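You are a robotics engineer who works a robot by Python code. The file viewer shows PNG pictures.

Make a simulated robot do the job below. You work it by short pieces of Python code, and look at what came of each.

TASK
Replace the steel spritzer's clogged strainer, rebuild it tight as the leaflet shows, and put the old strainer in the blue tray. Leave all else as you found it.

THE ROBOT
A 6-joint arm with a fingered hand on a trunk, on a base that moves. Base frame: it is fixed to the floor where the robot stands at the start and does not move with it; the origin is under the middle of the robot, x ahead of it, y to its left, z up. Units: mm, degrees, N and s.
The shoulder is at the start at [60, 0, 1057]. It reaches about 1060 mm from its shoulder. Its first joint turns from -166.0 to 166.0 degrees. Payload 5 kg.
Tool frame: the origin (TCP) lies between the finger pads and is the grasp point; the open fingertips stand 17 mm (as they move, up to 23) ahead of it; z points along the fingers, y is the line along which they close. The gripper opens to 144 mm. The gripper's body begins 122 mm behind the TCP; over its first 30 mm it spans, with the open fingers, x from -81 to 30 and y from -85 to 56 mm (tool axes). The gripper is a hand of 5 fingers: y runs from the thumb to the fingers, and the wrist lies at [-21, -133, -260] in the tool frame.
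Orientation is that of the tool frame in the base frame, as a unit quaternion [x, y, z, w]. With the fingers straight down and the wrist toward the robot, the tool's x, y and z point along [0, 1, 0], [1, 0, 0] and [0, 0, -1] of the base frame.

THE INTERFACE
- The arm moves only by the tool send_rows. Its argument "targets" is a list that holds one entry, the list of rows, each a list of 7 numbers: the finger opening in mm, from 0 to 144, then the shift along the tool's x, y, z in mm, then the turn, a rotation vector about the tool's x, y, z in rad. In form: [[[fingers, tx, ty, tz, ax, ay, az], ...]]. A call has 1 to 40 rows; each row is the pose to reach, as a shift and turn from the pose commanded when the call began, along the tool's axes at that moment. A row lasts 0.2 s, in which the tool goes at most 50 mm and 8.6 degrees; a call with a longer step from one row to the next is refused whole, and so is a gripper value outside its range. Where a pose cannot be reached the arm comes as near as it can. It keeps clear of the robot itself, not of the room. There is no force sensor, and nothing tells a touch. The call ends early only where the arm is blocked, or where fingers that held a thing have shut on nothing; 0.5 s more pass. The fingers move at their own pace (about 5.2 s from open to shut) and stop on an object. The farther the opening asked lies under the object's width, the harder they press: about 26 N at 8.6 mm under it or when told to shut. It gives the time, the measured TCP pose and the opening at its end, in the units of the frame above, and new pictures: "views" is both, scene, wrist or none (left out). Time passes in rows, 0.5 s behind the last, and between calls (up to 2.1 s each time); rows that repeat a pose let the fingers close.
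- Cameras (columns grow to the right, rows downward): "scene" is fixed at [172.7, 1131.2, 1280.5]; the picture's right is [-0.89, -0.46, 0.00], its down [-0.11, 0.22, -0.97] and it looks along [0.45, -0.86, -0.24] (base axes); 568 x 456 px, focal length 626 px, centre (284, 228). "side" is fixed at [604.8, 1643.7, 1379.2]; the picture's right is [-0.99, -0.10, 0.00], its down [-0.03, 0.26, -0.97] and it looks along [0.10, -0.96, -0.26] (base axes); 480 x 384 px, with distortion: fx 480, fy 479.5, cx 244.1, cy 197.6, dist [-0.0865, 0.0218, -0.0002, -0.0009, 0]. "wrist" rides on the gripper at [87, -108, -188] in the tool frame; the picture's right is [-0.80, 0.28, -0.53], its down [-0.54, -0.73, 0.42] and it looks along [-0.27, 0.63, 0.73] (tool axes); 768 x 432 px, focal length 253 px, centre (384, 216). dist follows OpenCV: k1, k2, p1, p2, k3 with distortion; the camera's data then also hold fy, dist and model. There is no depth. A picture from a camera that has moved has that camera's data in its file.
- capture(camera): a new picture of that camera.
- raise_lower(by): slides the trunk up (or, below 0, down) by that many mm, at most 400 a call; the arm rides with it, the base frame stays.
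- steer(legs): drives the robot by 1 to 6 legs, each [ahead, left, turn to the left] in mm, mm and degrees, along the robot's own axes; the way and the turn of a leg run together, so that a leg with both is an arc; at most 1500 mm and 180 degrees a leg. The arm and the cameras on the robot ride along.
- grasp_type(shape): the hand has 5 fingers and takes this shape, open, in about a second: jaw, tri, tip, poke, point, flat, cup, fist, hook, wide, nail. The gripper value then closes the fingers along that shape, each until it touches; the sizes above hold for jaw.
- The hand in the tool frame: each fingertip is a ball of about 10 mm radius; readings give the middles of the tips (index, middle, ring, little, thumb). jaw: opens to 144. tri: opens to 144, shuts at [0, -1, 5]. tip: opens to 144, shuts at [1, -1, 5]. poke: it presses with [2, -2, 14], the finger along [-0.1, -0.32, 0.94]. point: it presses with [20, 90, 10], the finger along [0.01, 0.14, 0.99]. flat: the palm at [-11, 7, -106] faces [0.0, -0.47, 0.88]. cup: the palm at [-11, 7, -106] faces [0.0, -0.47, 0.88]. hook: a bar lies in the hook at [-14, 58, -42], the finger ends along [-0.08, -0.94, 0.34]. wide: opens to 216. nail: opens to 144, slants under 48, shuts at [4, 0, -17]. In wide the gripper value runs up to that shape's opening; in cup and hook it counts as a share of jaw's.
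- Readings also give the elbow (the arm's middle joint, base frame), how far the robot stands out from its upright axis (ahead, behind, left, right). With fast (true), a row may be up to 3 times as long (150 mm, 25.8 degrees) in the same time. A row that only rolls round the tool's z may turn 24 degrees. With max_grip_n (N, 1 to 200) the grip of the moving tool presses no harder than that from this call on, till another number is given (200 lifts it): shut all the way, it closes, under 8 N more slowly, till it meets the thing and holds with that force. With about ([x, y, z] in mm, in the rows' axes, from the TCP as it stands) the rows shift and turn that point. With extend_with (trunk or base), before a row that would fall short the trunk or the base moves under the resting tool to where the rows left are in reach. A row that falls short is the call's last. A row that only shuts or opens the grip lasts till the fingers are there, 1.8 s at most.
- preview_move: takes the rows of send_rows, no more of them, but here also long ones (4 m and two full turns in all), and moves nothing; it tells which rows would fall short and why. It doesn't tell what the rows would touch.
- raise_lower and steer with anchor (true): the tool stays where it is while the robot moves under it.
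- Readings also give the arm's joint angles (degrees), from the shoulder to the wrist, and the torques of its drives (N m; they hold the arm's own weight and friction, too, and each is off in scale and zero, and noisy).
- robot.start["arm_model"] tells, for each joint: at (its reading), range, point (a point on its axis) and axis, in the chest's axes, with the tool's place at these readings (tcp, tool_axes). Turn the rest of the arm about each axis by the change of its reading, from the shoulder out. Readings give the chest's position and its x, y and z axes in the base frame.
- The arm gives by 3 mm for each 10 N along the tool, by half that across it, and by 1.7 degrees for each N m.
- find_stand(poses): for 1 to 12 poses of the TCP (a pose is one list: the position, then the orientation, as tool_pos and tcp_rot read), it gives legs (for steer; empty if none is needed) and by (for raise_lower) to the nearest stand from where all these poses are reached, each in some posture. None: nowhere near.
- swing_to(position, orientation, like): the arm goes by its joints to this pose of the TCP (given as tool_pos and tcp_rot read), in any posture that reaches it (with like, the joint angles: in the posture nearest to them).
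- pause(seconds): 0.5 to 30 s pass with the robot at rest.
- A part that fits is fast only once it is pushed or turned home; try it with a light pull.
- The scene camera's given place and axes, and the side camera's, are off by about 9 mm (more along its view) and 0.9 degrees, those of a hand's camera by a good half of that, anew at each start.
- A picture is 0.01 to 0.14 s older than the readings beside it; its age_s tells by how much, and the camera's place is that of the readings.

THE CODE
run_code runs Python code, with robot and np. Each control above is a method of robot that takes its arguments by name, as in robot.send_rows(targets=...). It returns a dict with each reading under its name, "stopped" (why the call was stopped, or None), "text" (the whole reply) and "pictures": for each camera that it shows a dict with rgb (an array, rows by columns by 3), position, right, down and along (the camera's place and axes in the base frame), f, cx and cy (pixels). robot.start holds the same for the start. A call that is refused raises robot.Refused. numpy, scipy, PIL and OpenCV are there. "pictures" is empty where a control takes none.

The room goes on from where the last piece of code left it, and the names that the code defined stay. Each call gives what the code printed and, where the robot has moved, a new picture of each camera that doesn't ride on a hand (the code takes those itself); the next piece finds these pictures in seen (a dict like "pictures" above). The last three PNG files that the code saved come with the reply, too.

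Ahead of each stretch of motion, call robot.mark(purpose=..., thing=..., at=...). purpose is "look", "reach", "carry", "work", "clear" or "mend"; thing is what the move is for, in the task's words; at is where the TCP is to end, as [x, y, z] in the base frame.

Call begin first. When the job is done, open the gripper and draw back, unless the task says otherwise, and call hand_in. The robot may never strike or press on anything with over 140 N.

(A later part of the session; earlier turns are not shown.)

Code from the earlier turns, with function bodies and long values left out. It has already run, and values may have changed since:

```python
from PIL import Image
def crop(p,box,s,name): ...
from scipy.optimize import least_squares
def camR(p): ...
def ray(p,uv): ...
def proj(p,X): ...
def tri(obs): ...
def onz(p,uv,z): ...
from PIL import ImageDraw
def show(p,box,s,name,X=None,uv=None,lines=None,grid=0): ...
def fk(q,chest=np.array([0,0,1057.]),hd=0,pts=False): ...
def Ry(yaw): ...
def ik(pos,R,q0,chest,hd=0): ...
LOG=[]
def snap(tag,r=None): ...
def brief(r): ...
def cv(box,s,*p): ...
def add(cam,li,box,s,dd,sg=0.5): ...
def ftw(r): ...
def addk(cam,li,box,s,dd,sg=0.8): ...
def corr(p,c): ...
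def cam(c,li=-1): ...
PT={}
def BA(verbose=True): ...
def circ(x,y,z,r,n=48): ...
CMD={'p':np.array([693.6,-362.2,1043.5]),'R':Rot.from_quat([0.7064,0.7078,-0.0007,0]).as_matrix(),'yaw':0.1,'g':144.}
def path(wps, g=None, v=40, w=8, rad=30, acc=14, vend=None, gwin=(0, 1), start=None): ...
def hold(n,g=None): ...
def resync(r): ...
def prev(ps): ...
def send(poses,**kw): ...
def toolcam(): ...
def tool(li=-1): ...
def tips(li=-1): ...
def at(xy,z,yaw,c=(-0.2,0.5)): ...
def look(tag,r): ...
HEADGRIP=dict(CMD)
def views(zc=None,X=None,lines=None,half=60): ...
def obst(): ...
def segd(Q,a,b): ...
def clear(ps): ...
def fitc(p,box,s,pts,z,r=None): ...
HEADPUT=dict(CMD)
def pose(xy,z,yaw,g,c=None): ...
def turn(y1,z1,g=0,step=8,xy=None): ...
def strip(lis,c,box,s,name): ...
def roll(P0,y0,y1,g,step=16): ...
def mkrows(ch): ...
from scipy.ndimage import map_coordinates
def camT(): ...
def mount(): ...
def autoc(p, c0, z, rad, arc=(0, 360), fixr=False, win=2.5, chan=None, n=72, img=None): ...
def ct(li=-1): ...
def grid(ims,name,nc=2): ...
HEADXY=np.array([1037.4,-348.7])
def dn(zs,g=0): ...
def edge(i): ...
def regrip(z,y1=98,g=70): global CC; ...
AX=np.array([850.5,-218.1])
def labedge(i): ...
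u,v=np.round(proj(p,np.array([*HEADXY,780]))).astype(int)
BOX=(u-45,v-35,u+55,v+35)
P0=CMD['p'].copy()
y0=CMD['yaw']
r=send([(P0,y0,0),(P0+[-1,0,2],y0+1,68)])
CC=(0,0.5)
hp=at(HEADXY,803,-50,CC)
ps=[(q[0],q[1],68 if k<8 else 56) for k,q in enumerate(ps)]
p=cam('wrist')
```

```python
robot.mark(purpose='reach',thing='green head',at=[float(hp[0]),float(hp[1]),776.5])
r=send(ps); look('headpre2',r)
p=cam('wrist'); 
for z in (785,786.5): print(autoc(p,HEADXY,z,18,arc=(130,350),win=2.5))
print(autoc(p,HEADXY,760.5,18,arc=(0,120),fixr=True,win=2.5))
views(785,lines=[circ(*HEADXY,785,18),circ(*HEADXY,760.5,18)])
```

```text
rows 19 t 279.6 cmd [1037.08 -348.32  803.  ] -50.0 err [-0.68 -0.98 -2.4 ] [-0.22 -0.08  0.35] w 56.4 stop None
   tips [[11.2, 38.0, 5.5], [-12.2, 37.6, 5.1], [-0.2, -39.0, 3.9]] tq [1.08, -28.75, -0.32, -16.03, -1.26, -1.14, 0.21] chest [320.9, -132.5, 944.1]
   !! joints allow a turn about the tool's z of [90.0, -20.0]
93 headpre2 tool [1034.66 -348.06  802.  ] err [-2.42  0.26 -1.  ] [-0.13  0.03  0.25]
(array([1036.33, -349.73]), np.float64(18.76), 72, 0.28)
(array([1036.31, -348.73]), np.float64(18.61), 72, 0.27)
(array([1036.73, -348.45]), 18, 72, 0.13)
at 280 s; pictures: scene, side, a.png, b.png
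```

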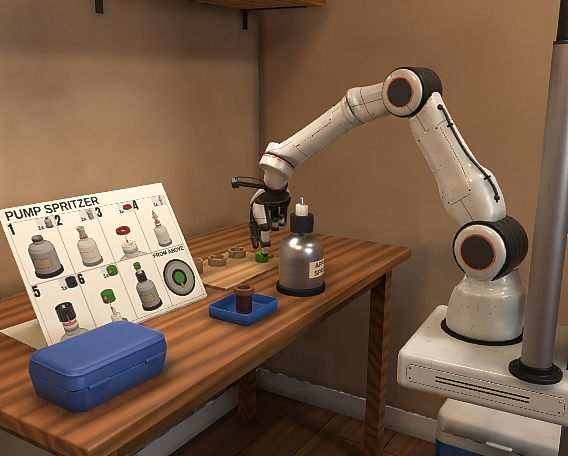

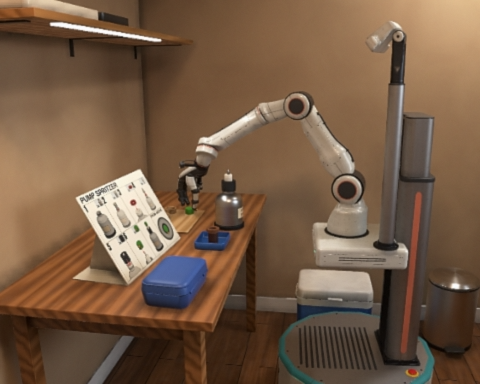

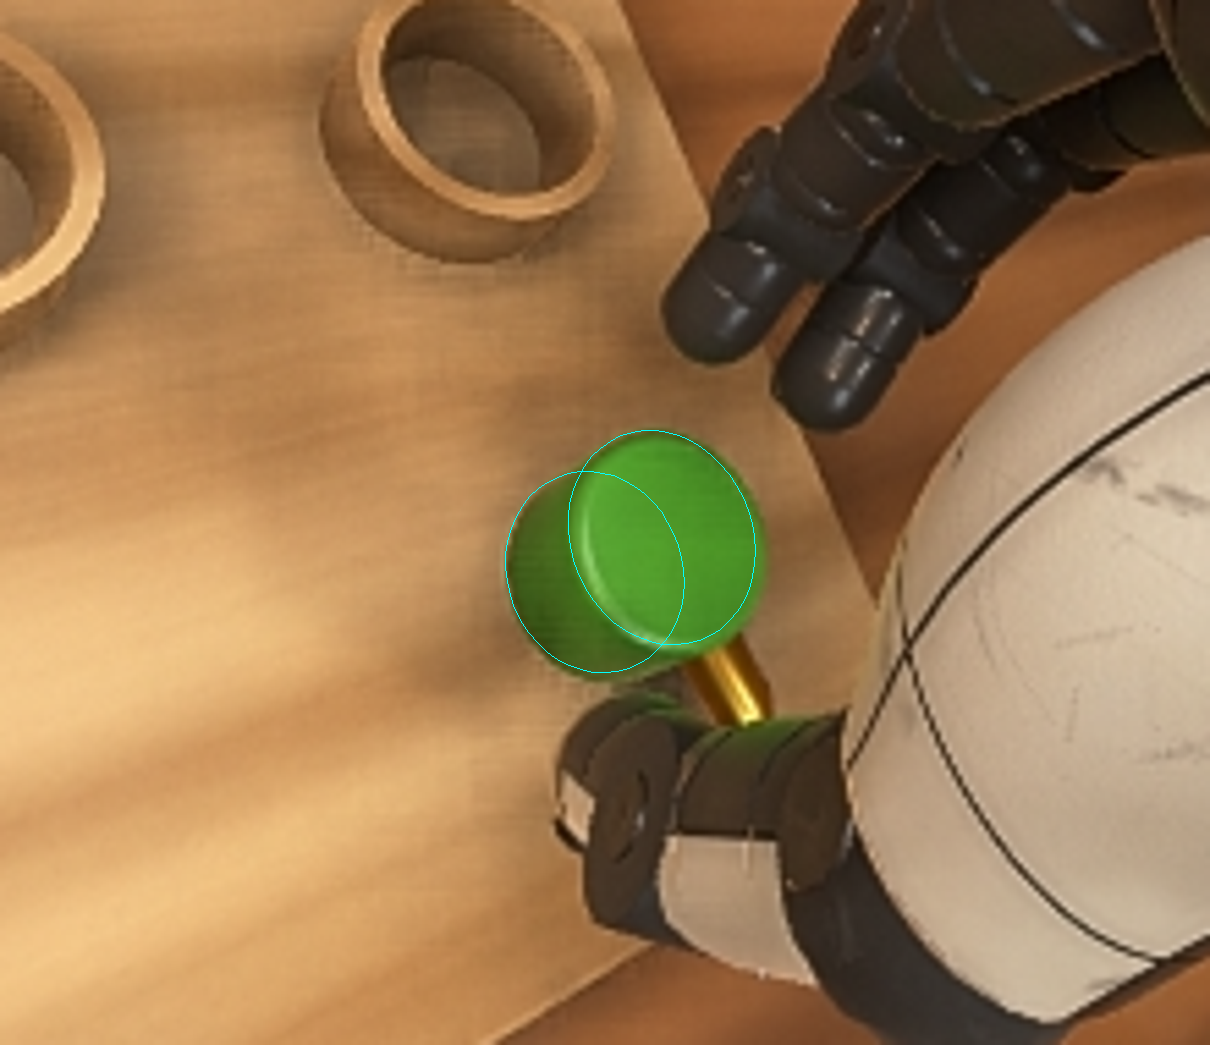

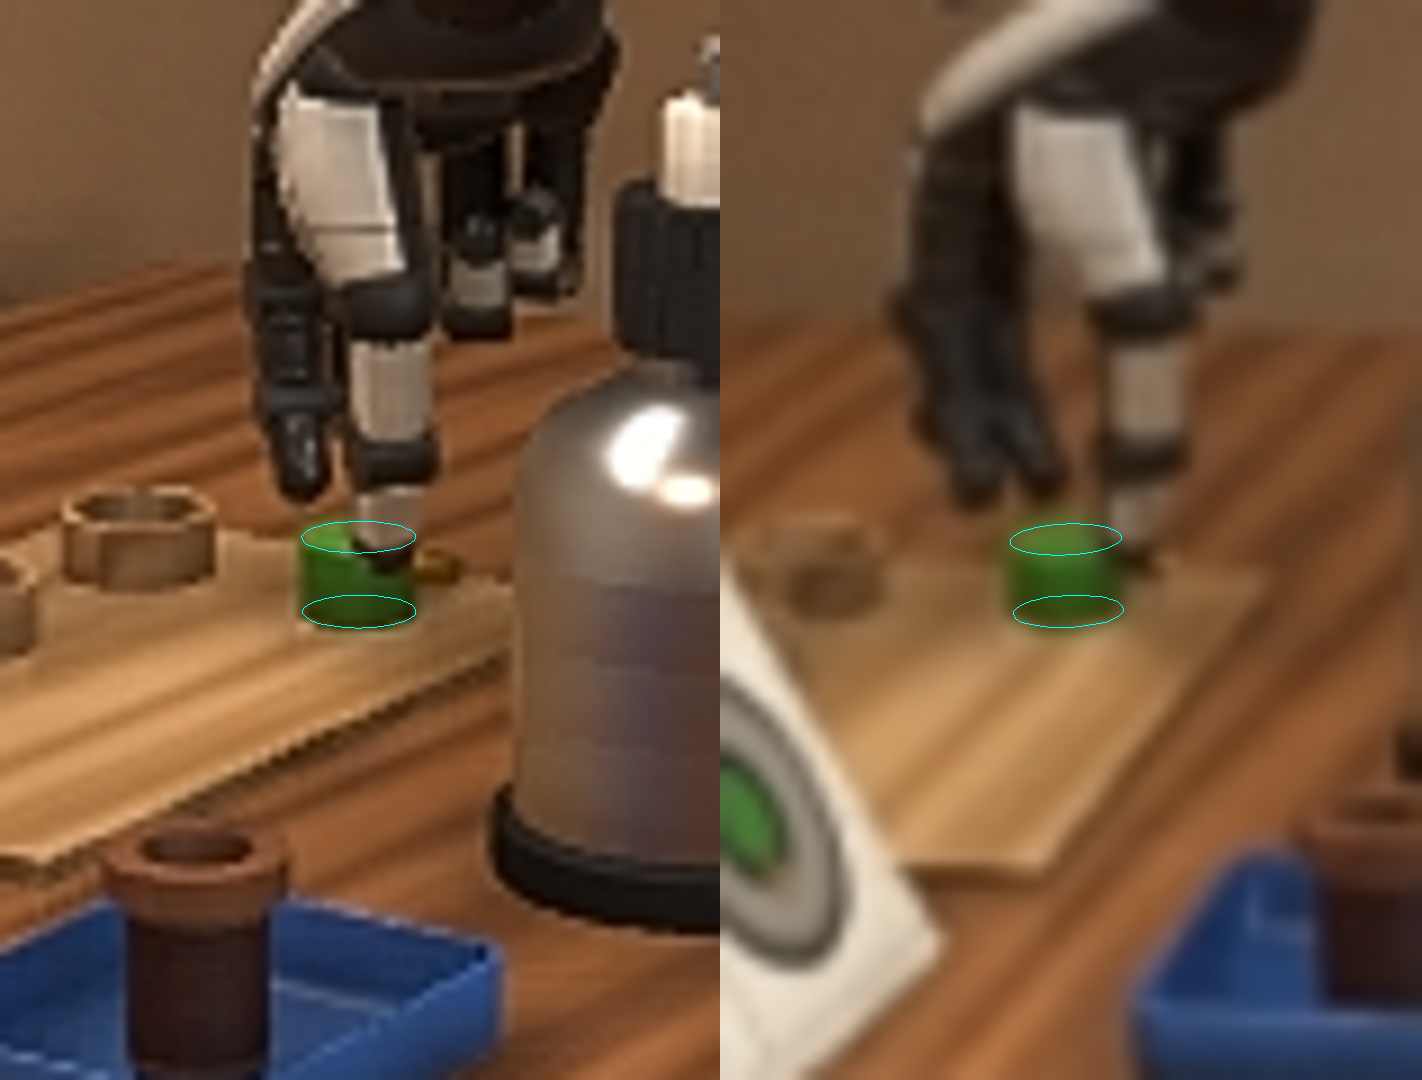

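```python
def headfit(li,x0,fixh=None):
    # silhouette fit of the green cylinder in the tool frame
    p=ct(li); I=LOG[li]['wrist']['rgb'].astype(float); G=(I[...,1]-np.maximum(I[...,0],I[...,2]))/(I.sum(2)+30)
    import cv2
    s=6; box=(340,220,440,320); g=cv2.resize(G[box[1]:box[3],box[0]:box[2]].astype(np.float32),None,fx=s,fy=s,interpolation=cv2.INTER_CUBIC)
    m=(g>0.06).astype(np.uint8); cs,_=cv2.findContours(m,cv2.RETR_EXTERNAL,cv2.CHAIN_APPROX_NONE); c=max(cs,key=len)[:,0].astype(float)
    uv=(c+.5)/s+box[:2]; uv=uv[::4]
    def res(v):
        r_,h=(v[3],v[4]) if fixh is None else fixh
        Q=np.r_[proj(p,circ(v[0],v[1],v[2],r_,90)),proj(p,circ(v[0],v[1],v[2]+h,r_,90))]
        th=np.linspace(0,2*np.pi,180,endpoint=False); N=np.c_[np.cos(th),np.sin(th)]; sup=(Q@N.T).max(0)
        return (uv@N.T-sup).max(1)
    f=least_squares(res,np.r_[x0,[18.6,25] if fixh is None else []],loss='cauchy',f_scale=.3)
    return np.round(f.x,2),round(float(np.median(np.abs(f.fun))),2)
for li,x0 in ((4,(0,0,30)),(5,(0,0,-10)),(6,(0,0,-10)),(7,(0,0,-10)),(8,(0,0,-10)),(93,(0,1,16))):
    print(li,headfit(li,x0),headfit(li,x0,(18.6,25)),np.round(LOG[li]['r']['tool_pos'],1))
```

```text
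4 (array([ 5.52, -8.2 , 17.66, 17.05, 21.53]), 0.16) (array([-2.3 ,  1.2 , 37.63]), 0.18) [ 851.4 -217.2 1033.2]
5 (array([-3.3 ,  6.56, -0.82, 20.19, 23.51]), 0.49) (array([  0.67,   1.67, -10.37]), 0.66) [ 848.5 -217.7  988.3]
6 (array([-32.43,  40.98,  59.32,  26.68,  31.93]), 0.47) (array([  0.36,   0.77, -10.52]), 0.61) [ 849.1 -216.6 1003.6]
7 (array([ 10.82, -12.35, -31.96,  16.51,  20.16]), 0.51) (array([-0.47,  1.13, -9.35]), 0.65) [1034.  -345.6  790.7]
8 (array([ 22.83, -26.98, -56.77,  13.85,  16.86]), 0.47) (array([ 0.15,  0.97, -9.8 ]), 0.53) [1035.9 -345.5  777.5]
93 (array([ 0.06,  2.16, 17.2 , 18.49, 23.47]), 0.13) (array([-1.57,  4.16, 20.68]), 0.18) [1036.4 -349.3  800.6]
at 280 s; pictures: none, as the robot has not moved
```

```python
Pg=CMD['p']+Ry(-50)@np.array([-0.2,1.0,0]); Pg[2]=778.0
ps=path([(*Pg,-50,14)])+[(Pg,-50,0),(Pg,-50,0)]
r=send(ps,max_grip_n=22); look('headgrip2',r)
for li in (5,6,7,8,94): print(li,headfit(li,(0,0,-10),(18.5,23.5)))
strip([5,8,94],'wrist',(320,190,460,350),3.8,'a.png')
```

```text
rows 5 t 282.8 cmd [1037.57 -349.21  778.  ] -50 err [0.13 0.31 0.7 ] [-0.18 -0.19  0.24] w 29.2 stop None
   tips [[12.4, 21.5, 6.0], [-13.5, 23.0, 6.2], [-0.4, -27.5, 4.0]] tq [0.86, -28.87, -0.47, -15.7, -1.16, -0.95, 0.26] chest [320.9, -132.6, 944.1]
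   !! joints allow a turn about the tool's z of [90.0, -20.0]
94 headgrip2 tool [1037.82 -349.42  777.36] err [ 0.25 -0.21 -0.64] [-0.03 -0.09  0.19]
5 (array([  2.45,  -0.47, -13.59]), 0.51)
6 (array([  2.04,  -1.27, -13.55]), 0.51)
7 (array([  1.42,  -0.9 , -12.61]), 0.52)
8 (array([  1.76,  -1.23, -12.94]), 0.5)
94 (array([ -0.4 ,  -2.18, -10.18]), 0.53)
at 283 s; pictures: scene, side, a.png
```

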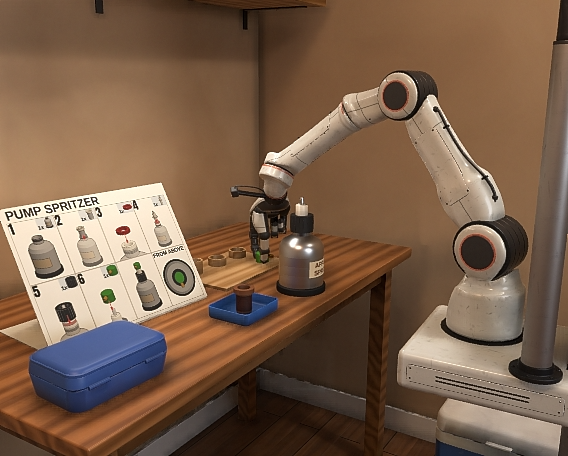

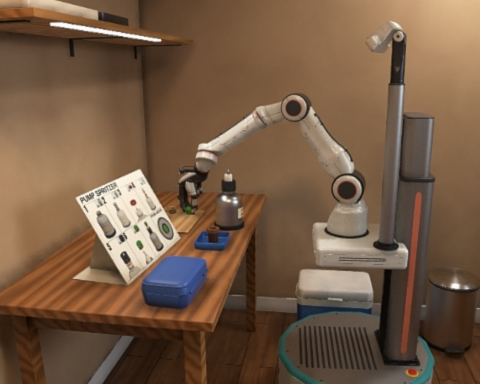

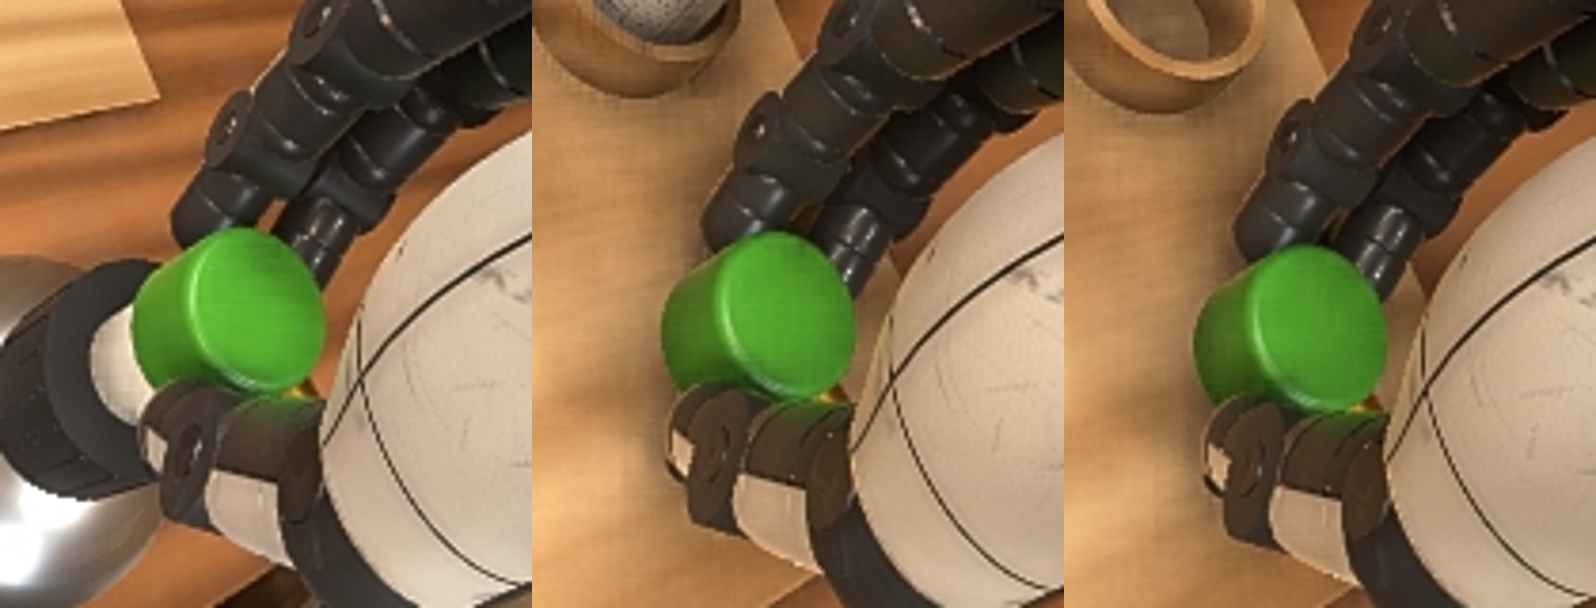

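```python
def nozang(li,c,z,camn='wrist'):
    p=cam(camn,li); I=p['rgb'].astype(float); out=[]
    th=np.arange(160,220,.5)
    rows=[]
    for rr in np.arange(19,42,.25):
        X=np.c_[c[0]+rr*np.cos(np.radians(th)),c[1]+rr*np.sin(np.radians(th)),np.full(len(th),z)]; uv=proj(p,X)
        rows.append(np.stack([map_coordinates(I[:,:,k],[uv[:,1]-.5,uv[:,0]-.5],order=1) for k in range(3)],1))
    return np.array(rows)
def topv(li,c,z,half=45,s=5,camn='wrist',ang=None):
    p=cam(camn,li); I=p['rgb'].astype(float); a=(np.arange(2*half*s)+.5)/s-half; xx,yy=np.meshgrid(a,-a)
    uv=proj(p,np.c_[c[0]+xx.ravel(),c[1]+yy.ravel(),np.full(xx.size,z)])
    im=np.stack([map_coordinates(I[:,:,k],[uv[:,1]-.5,uv[:,0]-.5],order=1) for k in range(3)],1).reshape(*xx.shape,3)
    im=Image.fromarray(im.astype(np.uint8)); d=ImageDraw.Draw(im); o=half*s
    for t in ang or []: d.line([o,o,o+o*np.cos(np.radians(t)),o-o*np.sin(np.radians(t))],fill=(0,255,255))
    return im
def cat(ims,name):
    im=Image.new('RGB',(sum(a.width for a in ims),max(a.height for a in ims))); x=0
    for a in ims: im.paste(a,(x,0)); x+=a.width
    im.save(name)
cat([topv(4,(850.2,-217.5),989,ang=[190]),topv(93,(1036.4,-349.3),777,ang=[190]),topv(88,(1037.4,-348.7),777,ang=[190])],'a.png')
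def unroll(li,camn,c,r=55.5,z0=785,z1=845,a0=100,a1=270,s=6):
    p=cam(camn,li); I=p['rgb'].astype(float); th=np.radians(np.arange(a0,a1,1/s)); zz=np.arange(z1,z0,-1/3); T,Z=np.meshgrid(th,zz)
    uv=proj(p,np.c_[c[0]+r*np.cos(T.ravel()),c[1]+r*np.sin(T.ravel()),Z.ravel()])
    im=np.stack([map_coordinates(I[:,:,k],[uv[:,1]-.5,uv[:,0]-.5],order=1) for k in range(3)],1).reshape(*T.shape,3)
    im=Image.fromarray(im.astype(np.uint8)); d=ImageDraw.Draw(im)
    for t in range(a0,a1,10): d.line([(t-a0)*s,0,(t-a0)*s,14],fill=(0,255,255)); d.text(((t-a0)*s+2,0),str(t),fill=(0,255,255))
    return im
def vcat(ims,name):
    im=Image.new('RGB',(max(a.width for a in ims),sum(a.height for a in ims))); y=0
    for a in ims: im.paste(a,(0,y)); y+=a.height
    im.save(name)
vcat([unroll(1,'scene',(850.2,-217.5)),unroll(94,'scene',(846.6,-218.3)),unroll(1,'side',(850.2,-217.5)),unroll(94,'side',(846.6,-218.3))],'b.png')
for li in (10,88,92):
    p=cam('wrist',li); print(li,autoc(p,(849,-217.5),943,25,arc=(-10,150),fixr=True,win=3),autoc(p,(849,-217.5),760,61,arc=(-20,70),fixr=True,win=5))
```

```text
10 (array([ 853.44, -215.66]), 25, 63, 0.38) (array([ 853.77, -217.67]), 61, 72, 0.02)
88 (array([ 852.1 , -214.48]), 25, 65, 0.47) (array([ 853.24, -216.37]), 61, 72, 0.03)
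92 (array([ 847.74, -212.42]), 25, 58, 0.39) (array([ 847.72, -215.55]), 61, 72, 0.03)
at 283 s; pictures: a.png, b.png
```

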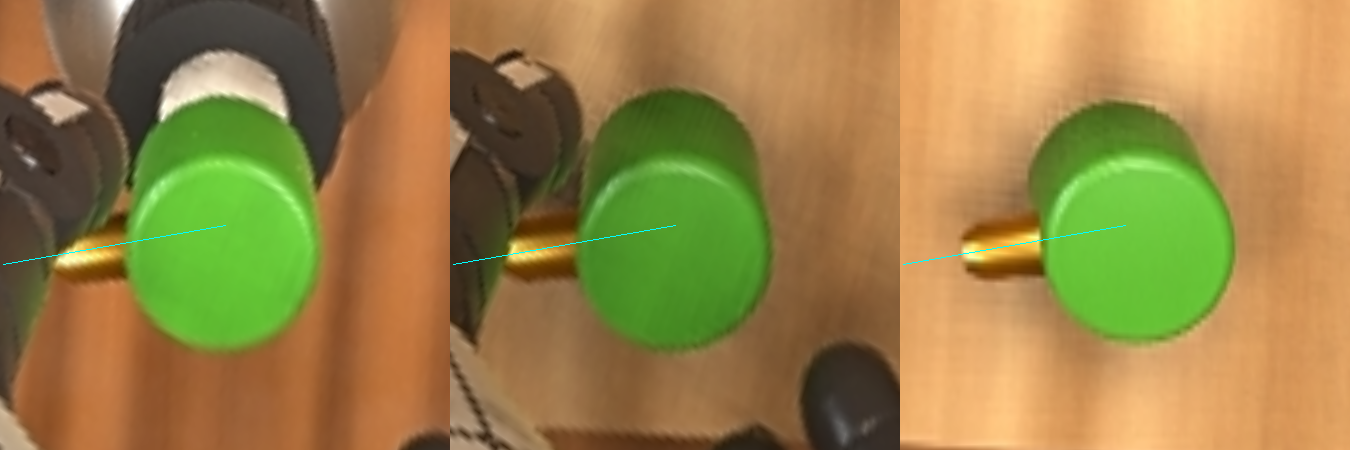

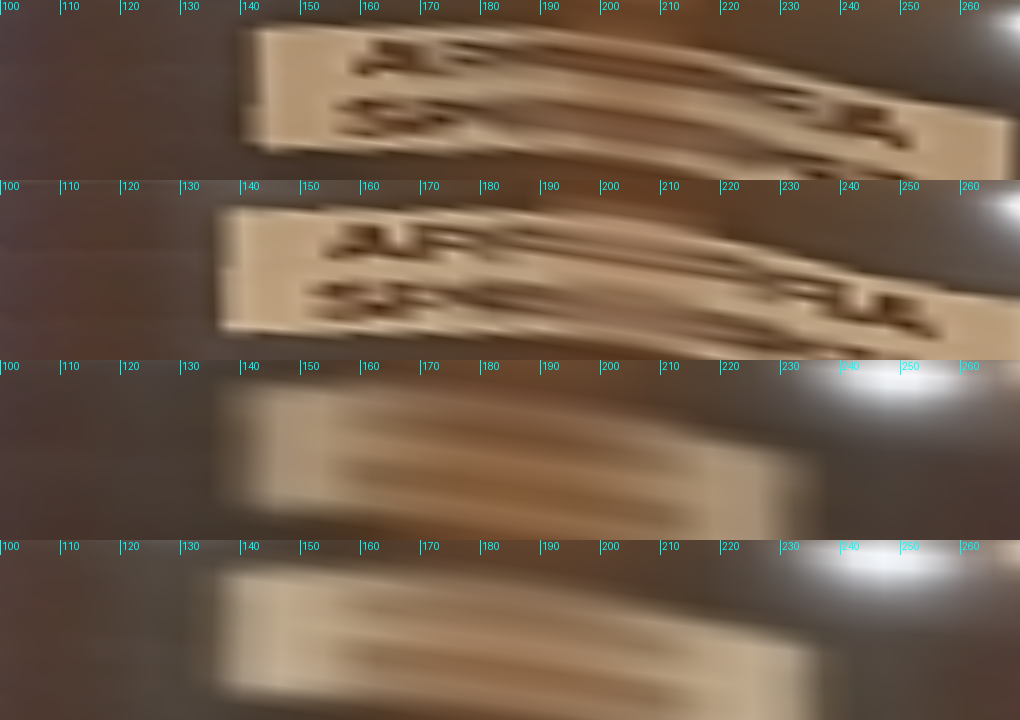

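```python
AX=np.array([844.9,-215.2]); CC=(-1.2,-1.2); HY=-54.5
hp=at(AX,1013,HY,CC); P0=CMD['p'].copy()
ps=path([(P0[0],P0[1],800,-50,16),(P0[0],P0[1],1010,-51),(hp[0]+15,hp[1]-10,1045,HY),(*hp[:3],HY,14)],rad=[8,70,25])
clear(ps)
for q in ps[-9:]: print(np.round(q[0]),round(q[1]),q[2])
robot.mark(purpose='carry',thing='green head',at=[float(hp[0]),float(hp[1]),989])
r=send(ps); look('headover2',r)
print(headfit(len(LOG)-1,(0,0,-10),(18.5,23.5)))
views(985,half=40)
strip([6,95],'wrist',(300,210,440,350),5.5,'c.png')
```

```text
n 17 min q6 39 {('fore', 'bottle'): (44, 0), ('wrist', 'bottle'): (54, 0), ('thumb', 'bottle'): (30, 16)}
[1006. -327. 1012.] -52 0
[ 985. -312. 1020.] -52 0
[ 960. -295. 1025.] -53 0
[ 929. -273. 1032.] -53 0
[ 898. -251. 1038.] -54 0
[ 874. -234. 1042.] -54 0
[ 856. -222. 1033.] -54 0
[ 850. -218. 1021.] -54 0
[ 847. -215. 1013.] -54 0
rows 17 t 287.1 cmd [ 846.57 -215.48 1013.  ] -54.5 err [-0.87 -0.02 -0.4 ] [0.11 0.03 0.03] w 29.1 stop None
   tips [[12.3, 19.8, 7.0], [-13.5, 23.0, 6.2], [-0.9, -27.8, 4.1]] tq [0.95, -13.0, -0.35, -17.21, -1.96, -1.34, 0.17] chest [320.1, -132.2, 944.1]
   !! joints allow a turn about the tool's z of [90.0, -150.0]
95 headover2 tool [ 845.01 -215.43 1013.64] err [-1.56  0.05  0.64] [ 0.14 -0.02  0.09]
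(array([  0.19,  -3.5 , -11.21]), 0.53)
at 287 s; pictures: scene, side, a.png, b.png, c.png
```

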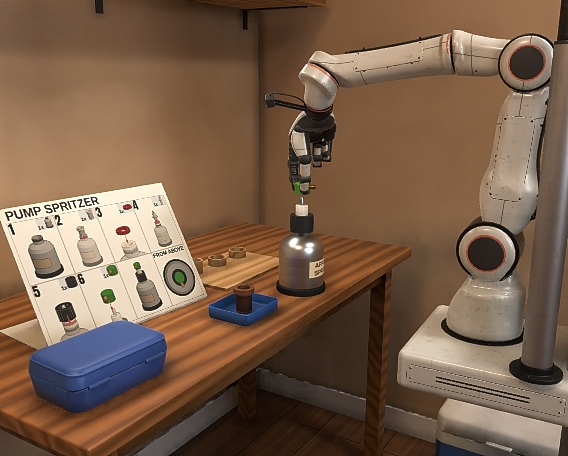

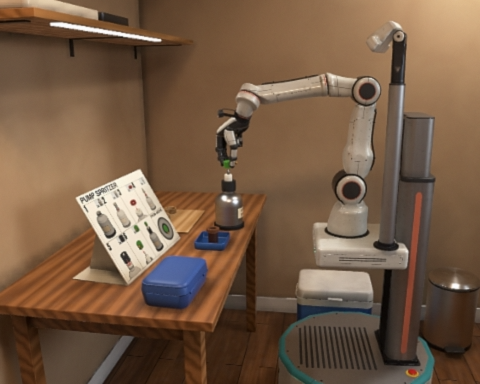

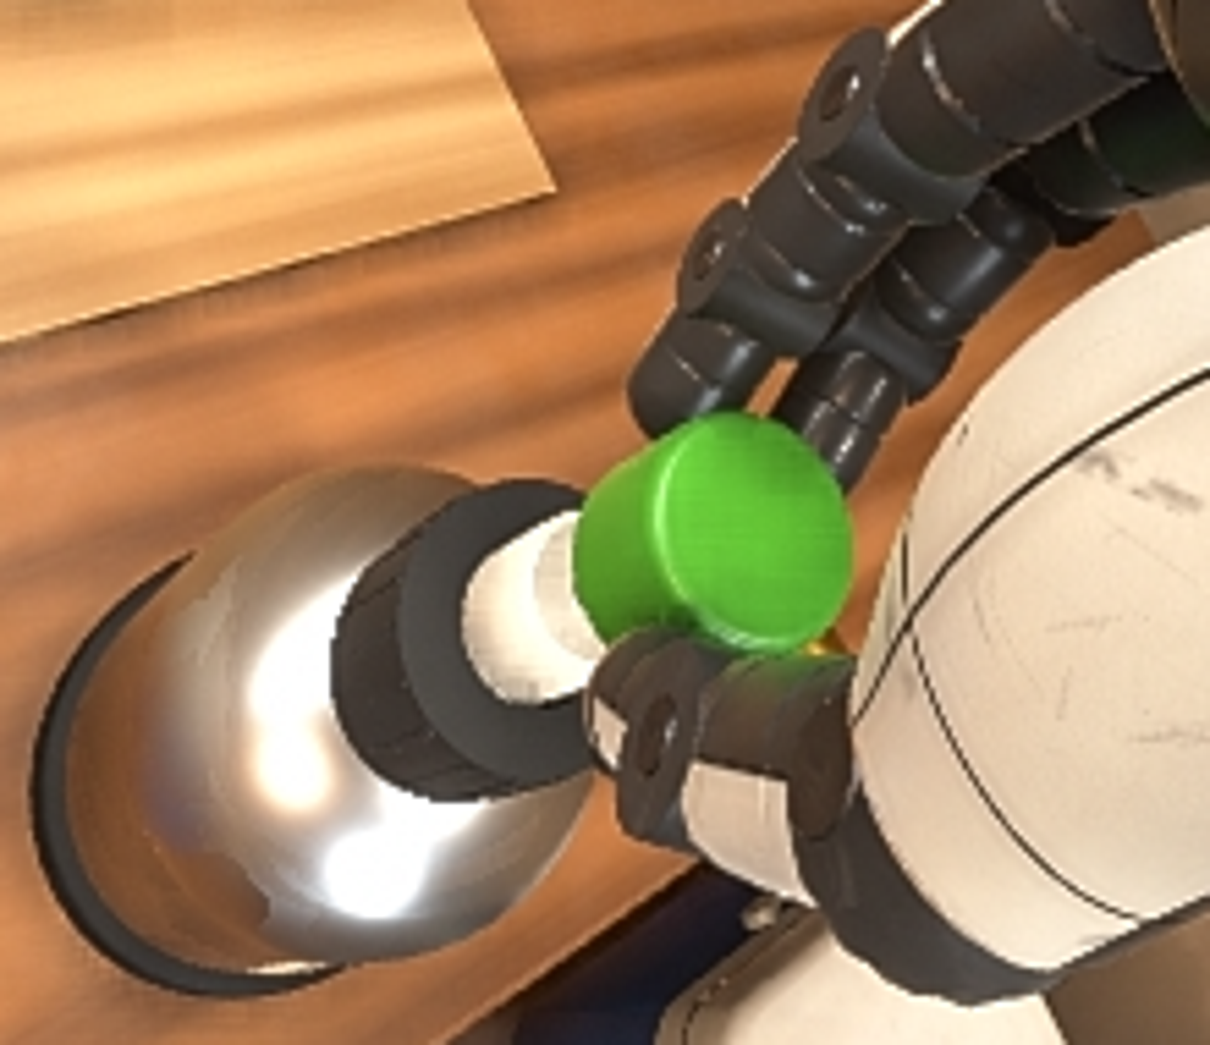

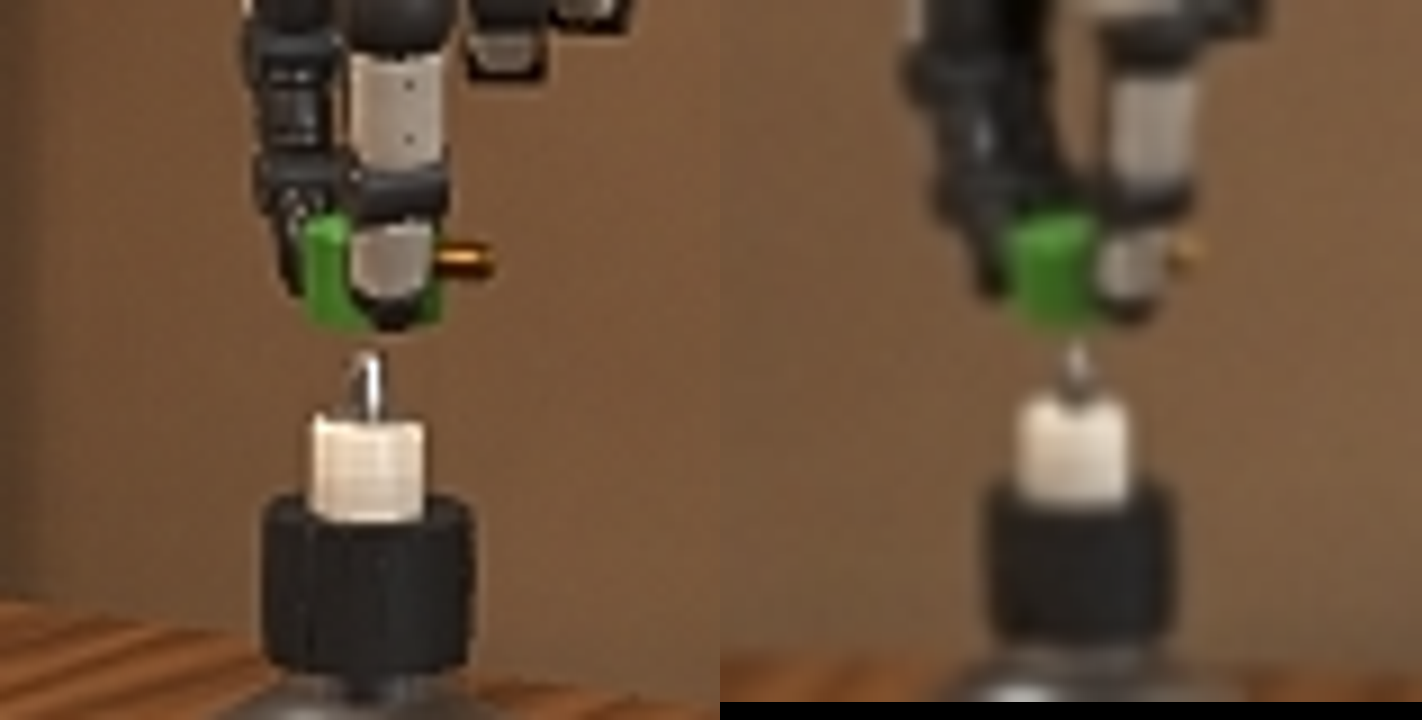

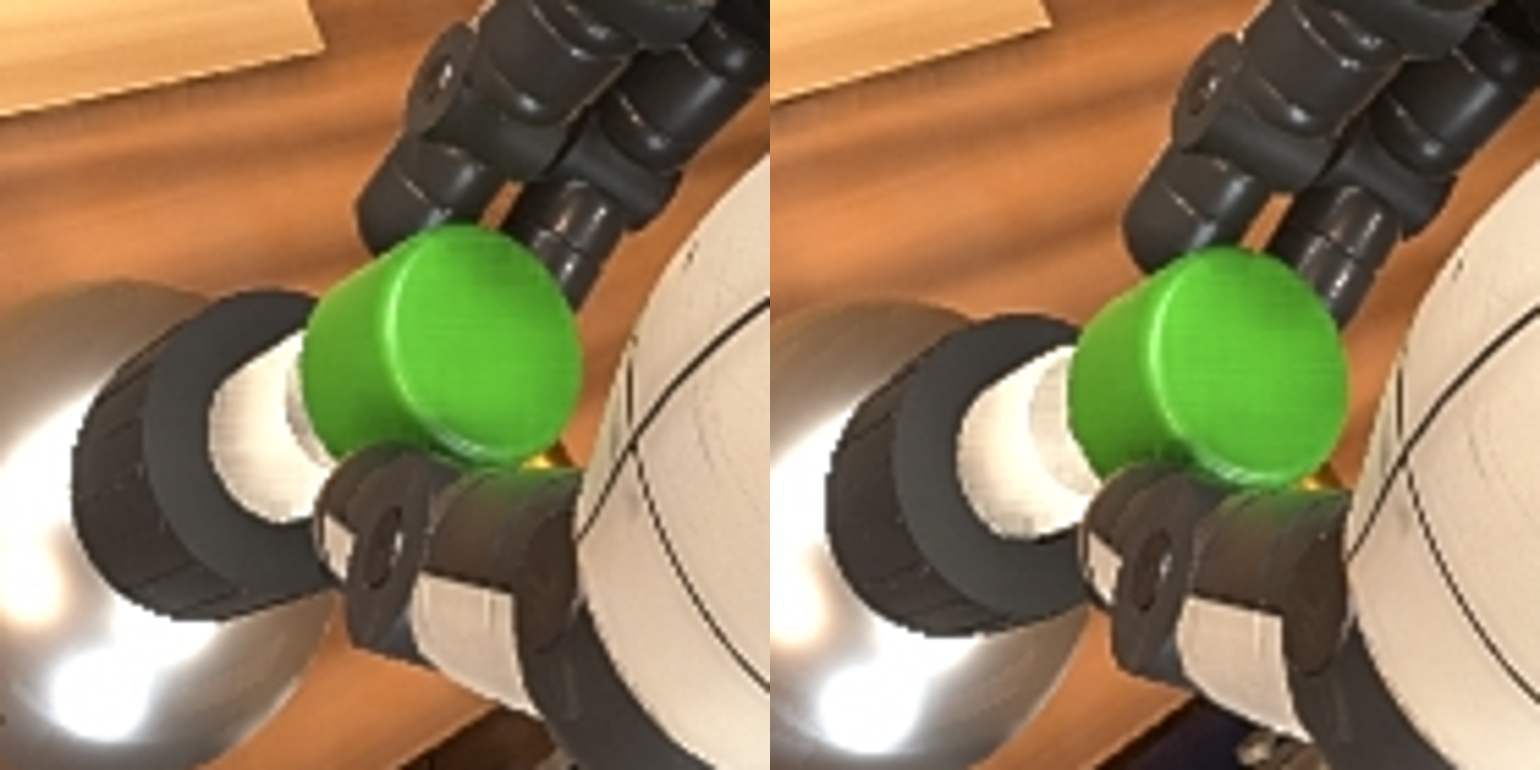

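```python
def grow(li,cols):
    I=LOG[li]['scene']['rgb'].astype(float); G=(I[...,1]-I[...,0]); return np.round(G[176:210,cols[0]:cols[1]].mean(1)).astype(int)
print(grow(1,(295,298))); print(grow(95,(296,299)))
for li,zt,zh in ((5,988.5,-9.0),(6,1003.3,-9.0),(95,1013.0,-7.6)):
    p=ct(li); zc=zt-943
    a=autoc(p,(0,-1),zh,18.5,arc=(60,215),fixr=True,win=3); b=autoc(p,(0,-1),zh+24,18.5,arc=(-50,30),fixr=True,win=3)
    c=autoc(p,(0,-1),zc,15.3,arc=(-130,30),fixr=False,win=3); d=autoc(p,(0,-1),zc+43,28,arc=(-130,30),fixr=False,win=3)
    print(li,'headtop',a,'headbot',b,'\n   hole',c,'collarbot',d)
strip([1,6,95],'scene',(285,172,320,220),14,'a.png')
```

```text
[-35 -35 -36 -36 -36 -36 -37 -36 -36 -35 -36 -36 -35 -29  -6  33  60  62
  55  51  49  49  49  49  50  49  42  24  -1 -19 -25 -26 -26 -26]
[ -6  -5  -6  -6  -2  15  37  48  47  41  38  37  37  38  39  40  37  23
  -3 -25 -34 -34 -33 -34 -34 -33 -32 -29 -24 -10 -24 -25 -26 -27]
5 headtop (array([-0.57,  2.02]), 18.5, 70, 0.18) headbot (array([0.73, 1.47]), 18.5, 71, 0.18) 
   hole (array([-0.22,  1.26]), np.float64(15.68), 67, 0.15) collarbot (array([-1.06,  2.49]), np.float64(29.02), 72, 0.18)
6 headtop (array([-0.92,  1.24]), 18.5, 72, 0.17) headbot (array([0.5 , 0.92]), 18.5, 72, 0.17) 
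   hole (array([-0.09,  1.22]), np.float64(15.4), 72, 0.16) collarbot (array([-1.02,  2.48]), np.float64(28.65), 72, 0.17)
95 headtop (array([-2.15, -1.75]), 18.5, 70, 0.28) headbot (array([-1.16, -2.36]), 18.5, 72, 0.14) 
   hole (array([-0.21, -0.74]), np.float64(15.06), 72, 0.16) collarbot (array([-1.82,  0.55]), np.float64(28.49), 72, 0.15)
at 287 s; pictures: a.png
```

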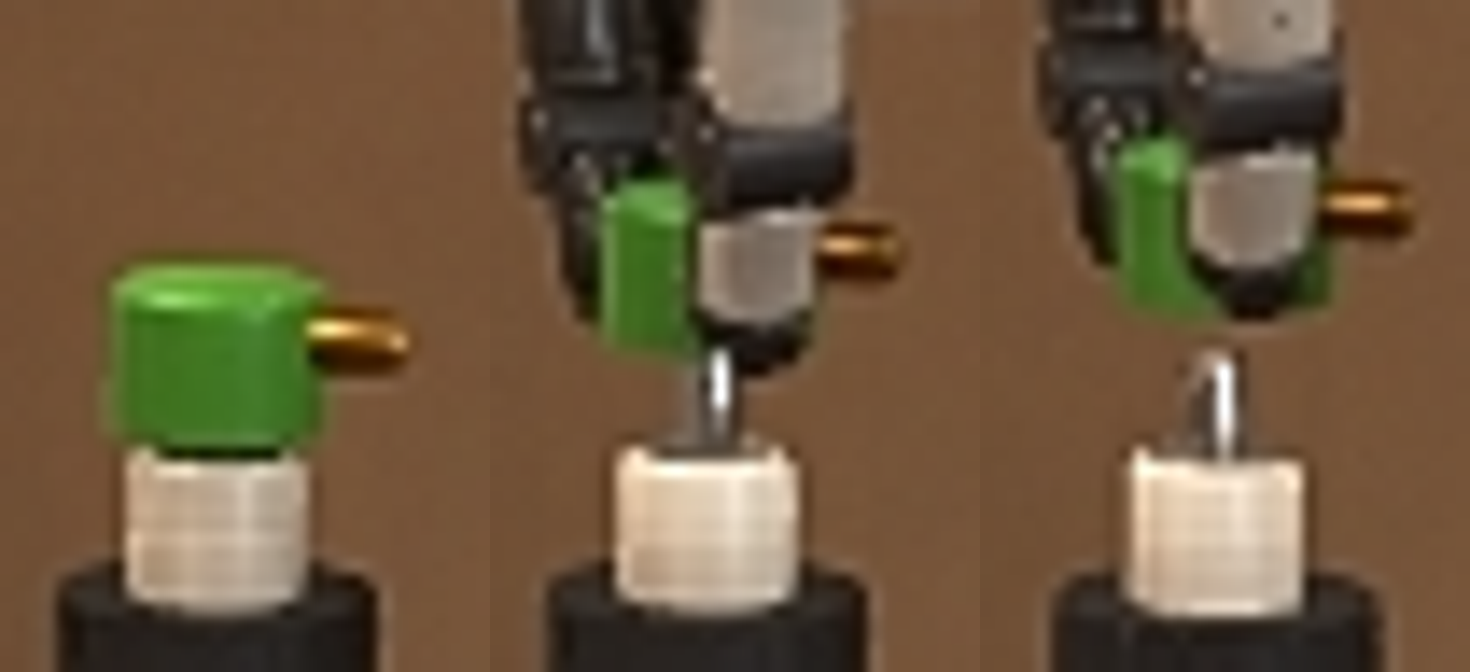

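```python
Ph=CMD['p']+np.array([2.0,-1.3,0])
robot.mark(purpose='work',thing='green head',at=[float(Ph[0]),float(Ph[1]),985])
ps=[(np.array([Ph[0],Ph[1],z]),HY,0) for z in (1010,1006,1002.5,999,996,994)]
r=send(ps); look('headin',r)
print(headfit(len(LOG)-1,(0,0,-10),(18.5,23.5)))
strip([5,95,96],'wrist',(300,210,440,350),3.8,'c.png')
strip([1,5,96],'scene',(285,172,320,220),14,'a.png')
```

```text
rows 6 t 288.8 cmd [ 848.57 -216.78  994.  ] -54.5 err [ 1.43 -0.62  1.8 ] [ 0.03 -0.11  0.03] w 29.5 stop None
   tips [[13.7, 20.3, 4.8], [-12.3, 23.1, 5.2], [-0.9, -27.8, 4.1]] tq [1.43, -12.23, -0.35, -15.42, -1.69, -1.02, 0.17] chest [320.0, -132.1, 944.1]
   !! joints allow a turn about the tool's z of [100.0, -150.0]
96 headin tool [ 848.04 -217.78  995.71] err [-0.53 -1.    1.71] [ 0.06 -0.2  -0.06]
(array([  0.3 ,  -3.4 , -11.53]), 0.53)
at 289 s; pictures: scene, side, c.png, a.png
```

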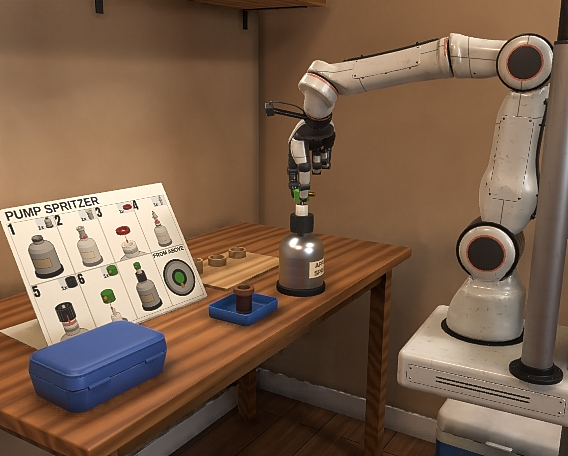

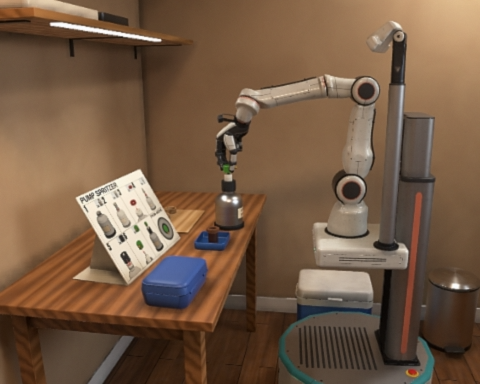

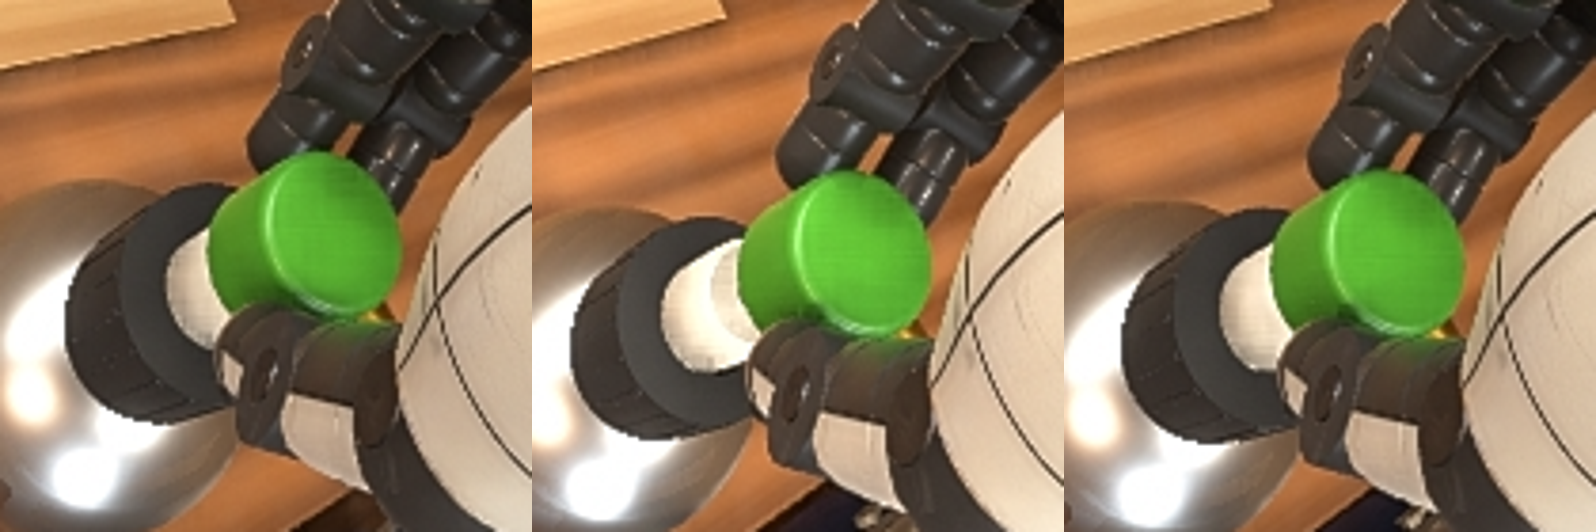

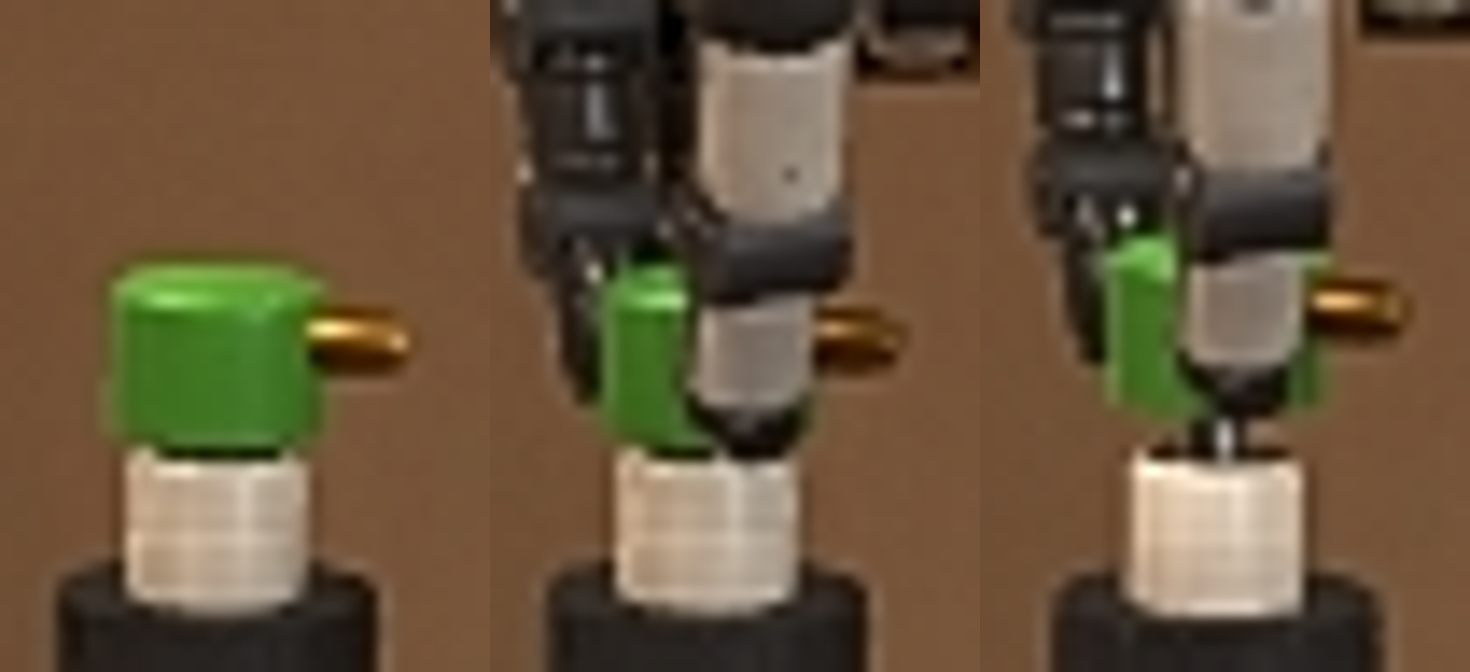

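```python
ps=[(np.array([Ph[0],Ph[1],z]),HY,0) for z in (992,989.5,987.5,986,984.5,984.5)]
r=send(ps); look('headpress',r)
print(headfit(len(LOG)-1,(0,0,-10),(18.5,23.5)))
print(grow(1,(295,298))); print(grow(97,(296,299)))
strip([5,96,97],'wrist',(300,210,440,350),3.8,'c.png')
strip([1,5,97],'scene',(285,172,320,220),14,'a.png')
```

```text
rows 6 t 290.2 cmd [ 848.57 -216.78  984.5 ] -54.5 err [-0.57 -0.72  2.5 ] [ 0.07 -0.22  0.14] w 29.5 stop None
   tips [[13.7, 20.3, 4.8], [-13.4, 22.1, 5.0], [-0.9, -27.8, 4.1]] tq [1.65, -9.97, -0.6, -12.45, -1.33, -0.66, 0.09] chest [319.4, -132.8, 944.8]
   !! joints allow a turn about the tool's z of [100.0, -150.0]
97 headpress tool [ 849.02 -217.17  987.91] err [ 0.45 -0.39  3.41] [ 0.1  -0.19  0.16]
(array([  0.2 ,  -3.29, -12.13]), 0.52)
[-35 -35 -36 -36 -36 -36 -37 -36 -36 -35 -36 -36 -35 -29  -6  33  60  62
  55  51  49  49  49  49  50  49  42  24  -1 -19 -25 -26 -26 -26]
[-13 -18 -22 -23 -23 -24 -24 -22 -18 -12  -8  -6  -6  -5   1  19  39  47
  45  41  40  39  39  38  39  42  41  28   4 -15 -24 -26 -26 -26]
at 290 s; pictures: scene, side, c.png, a.png
```

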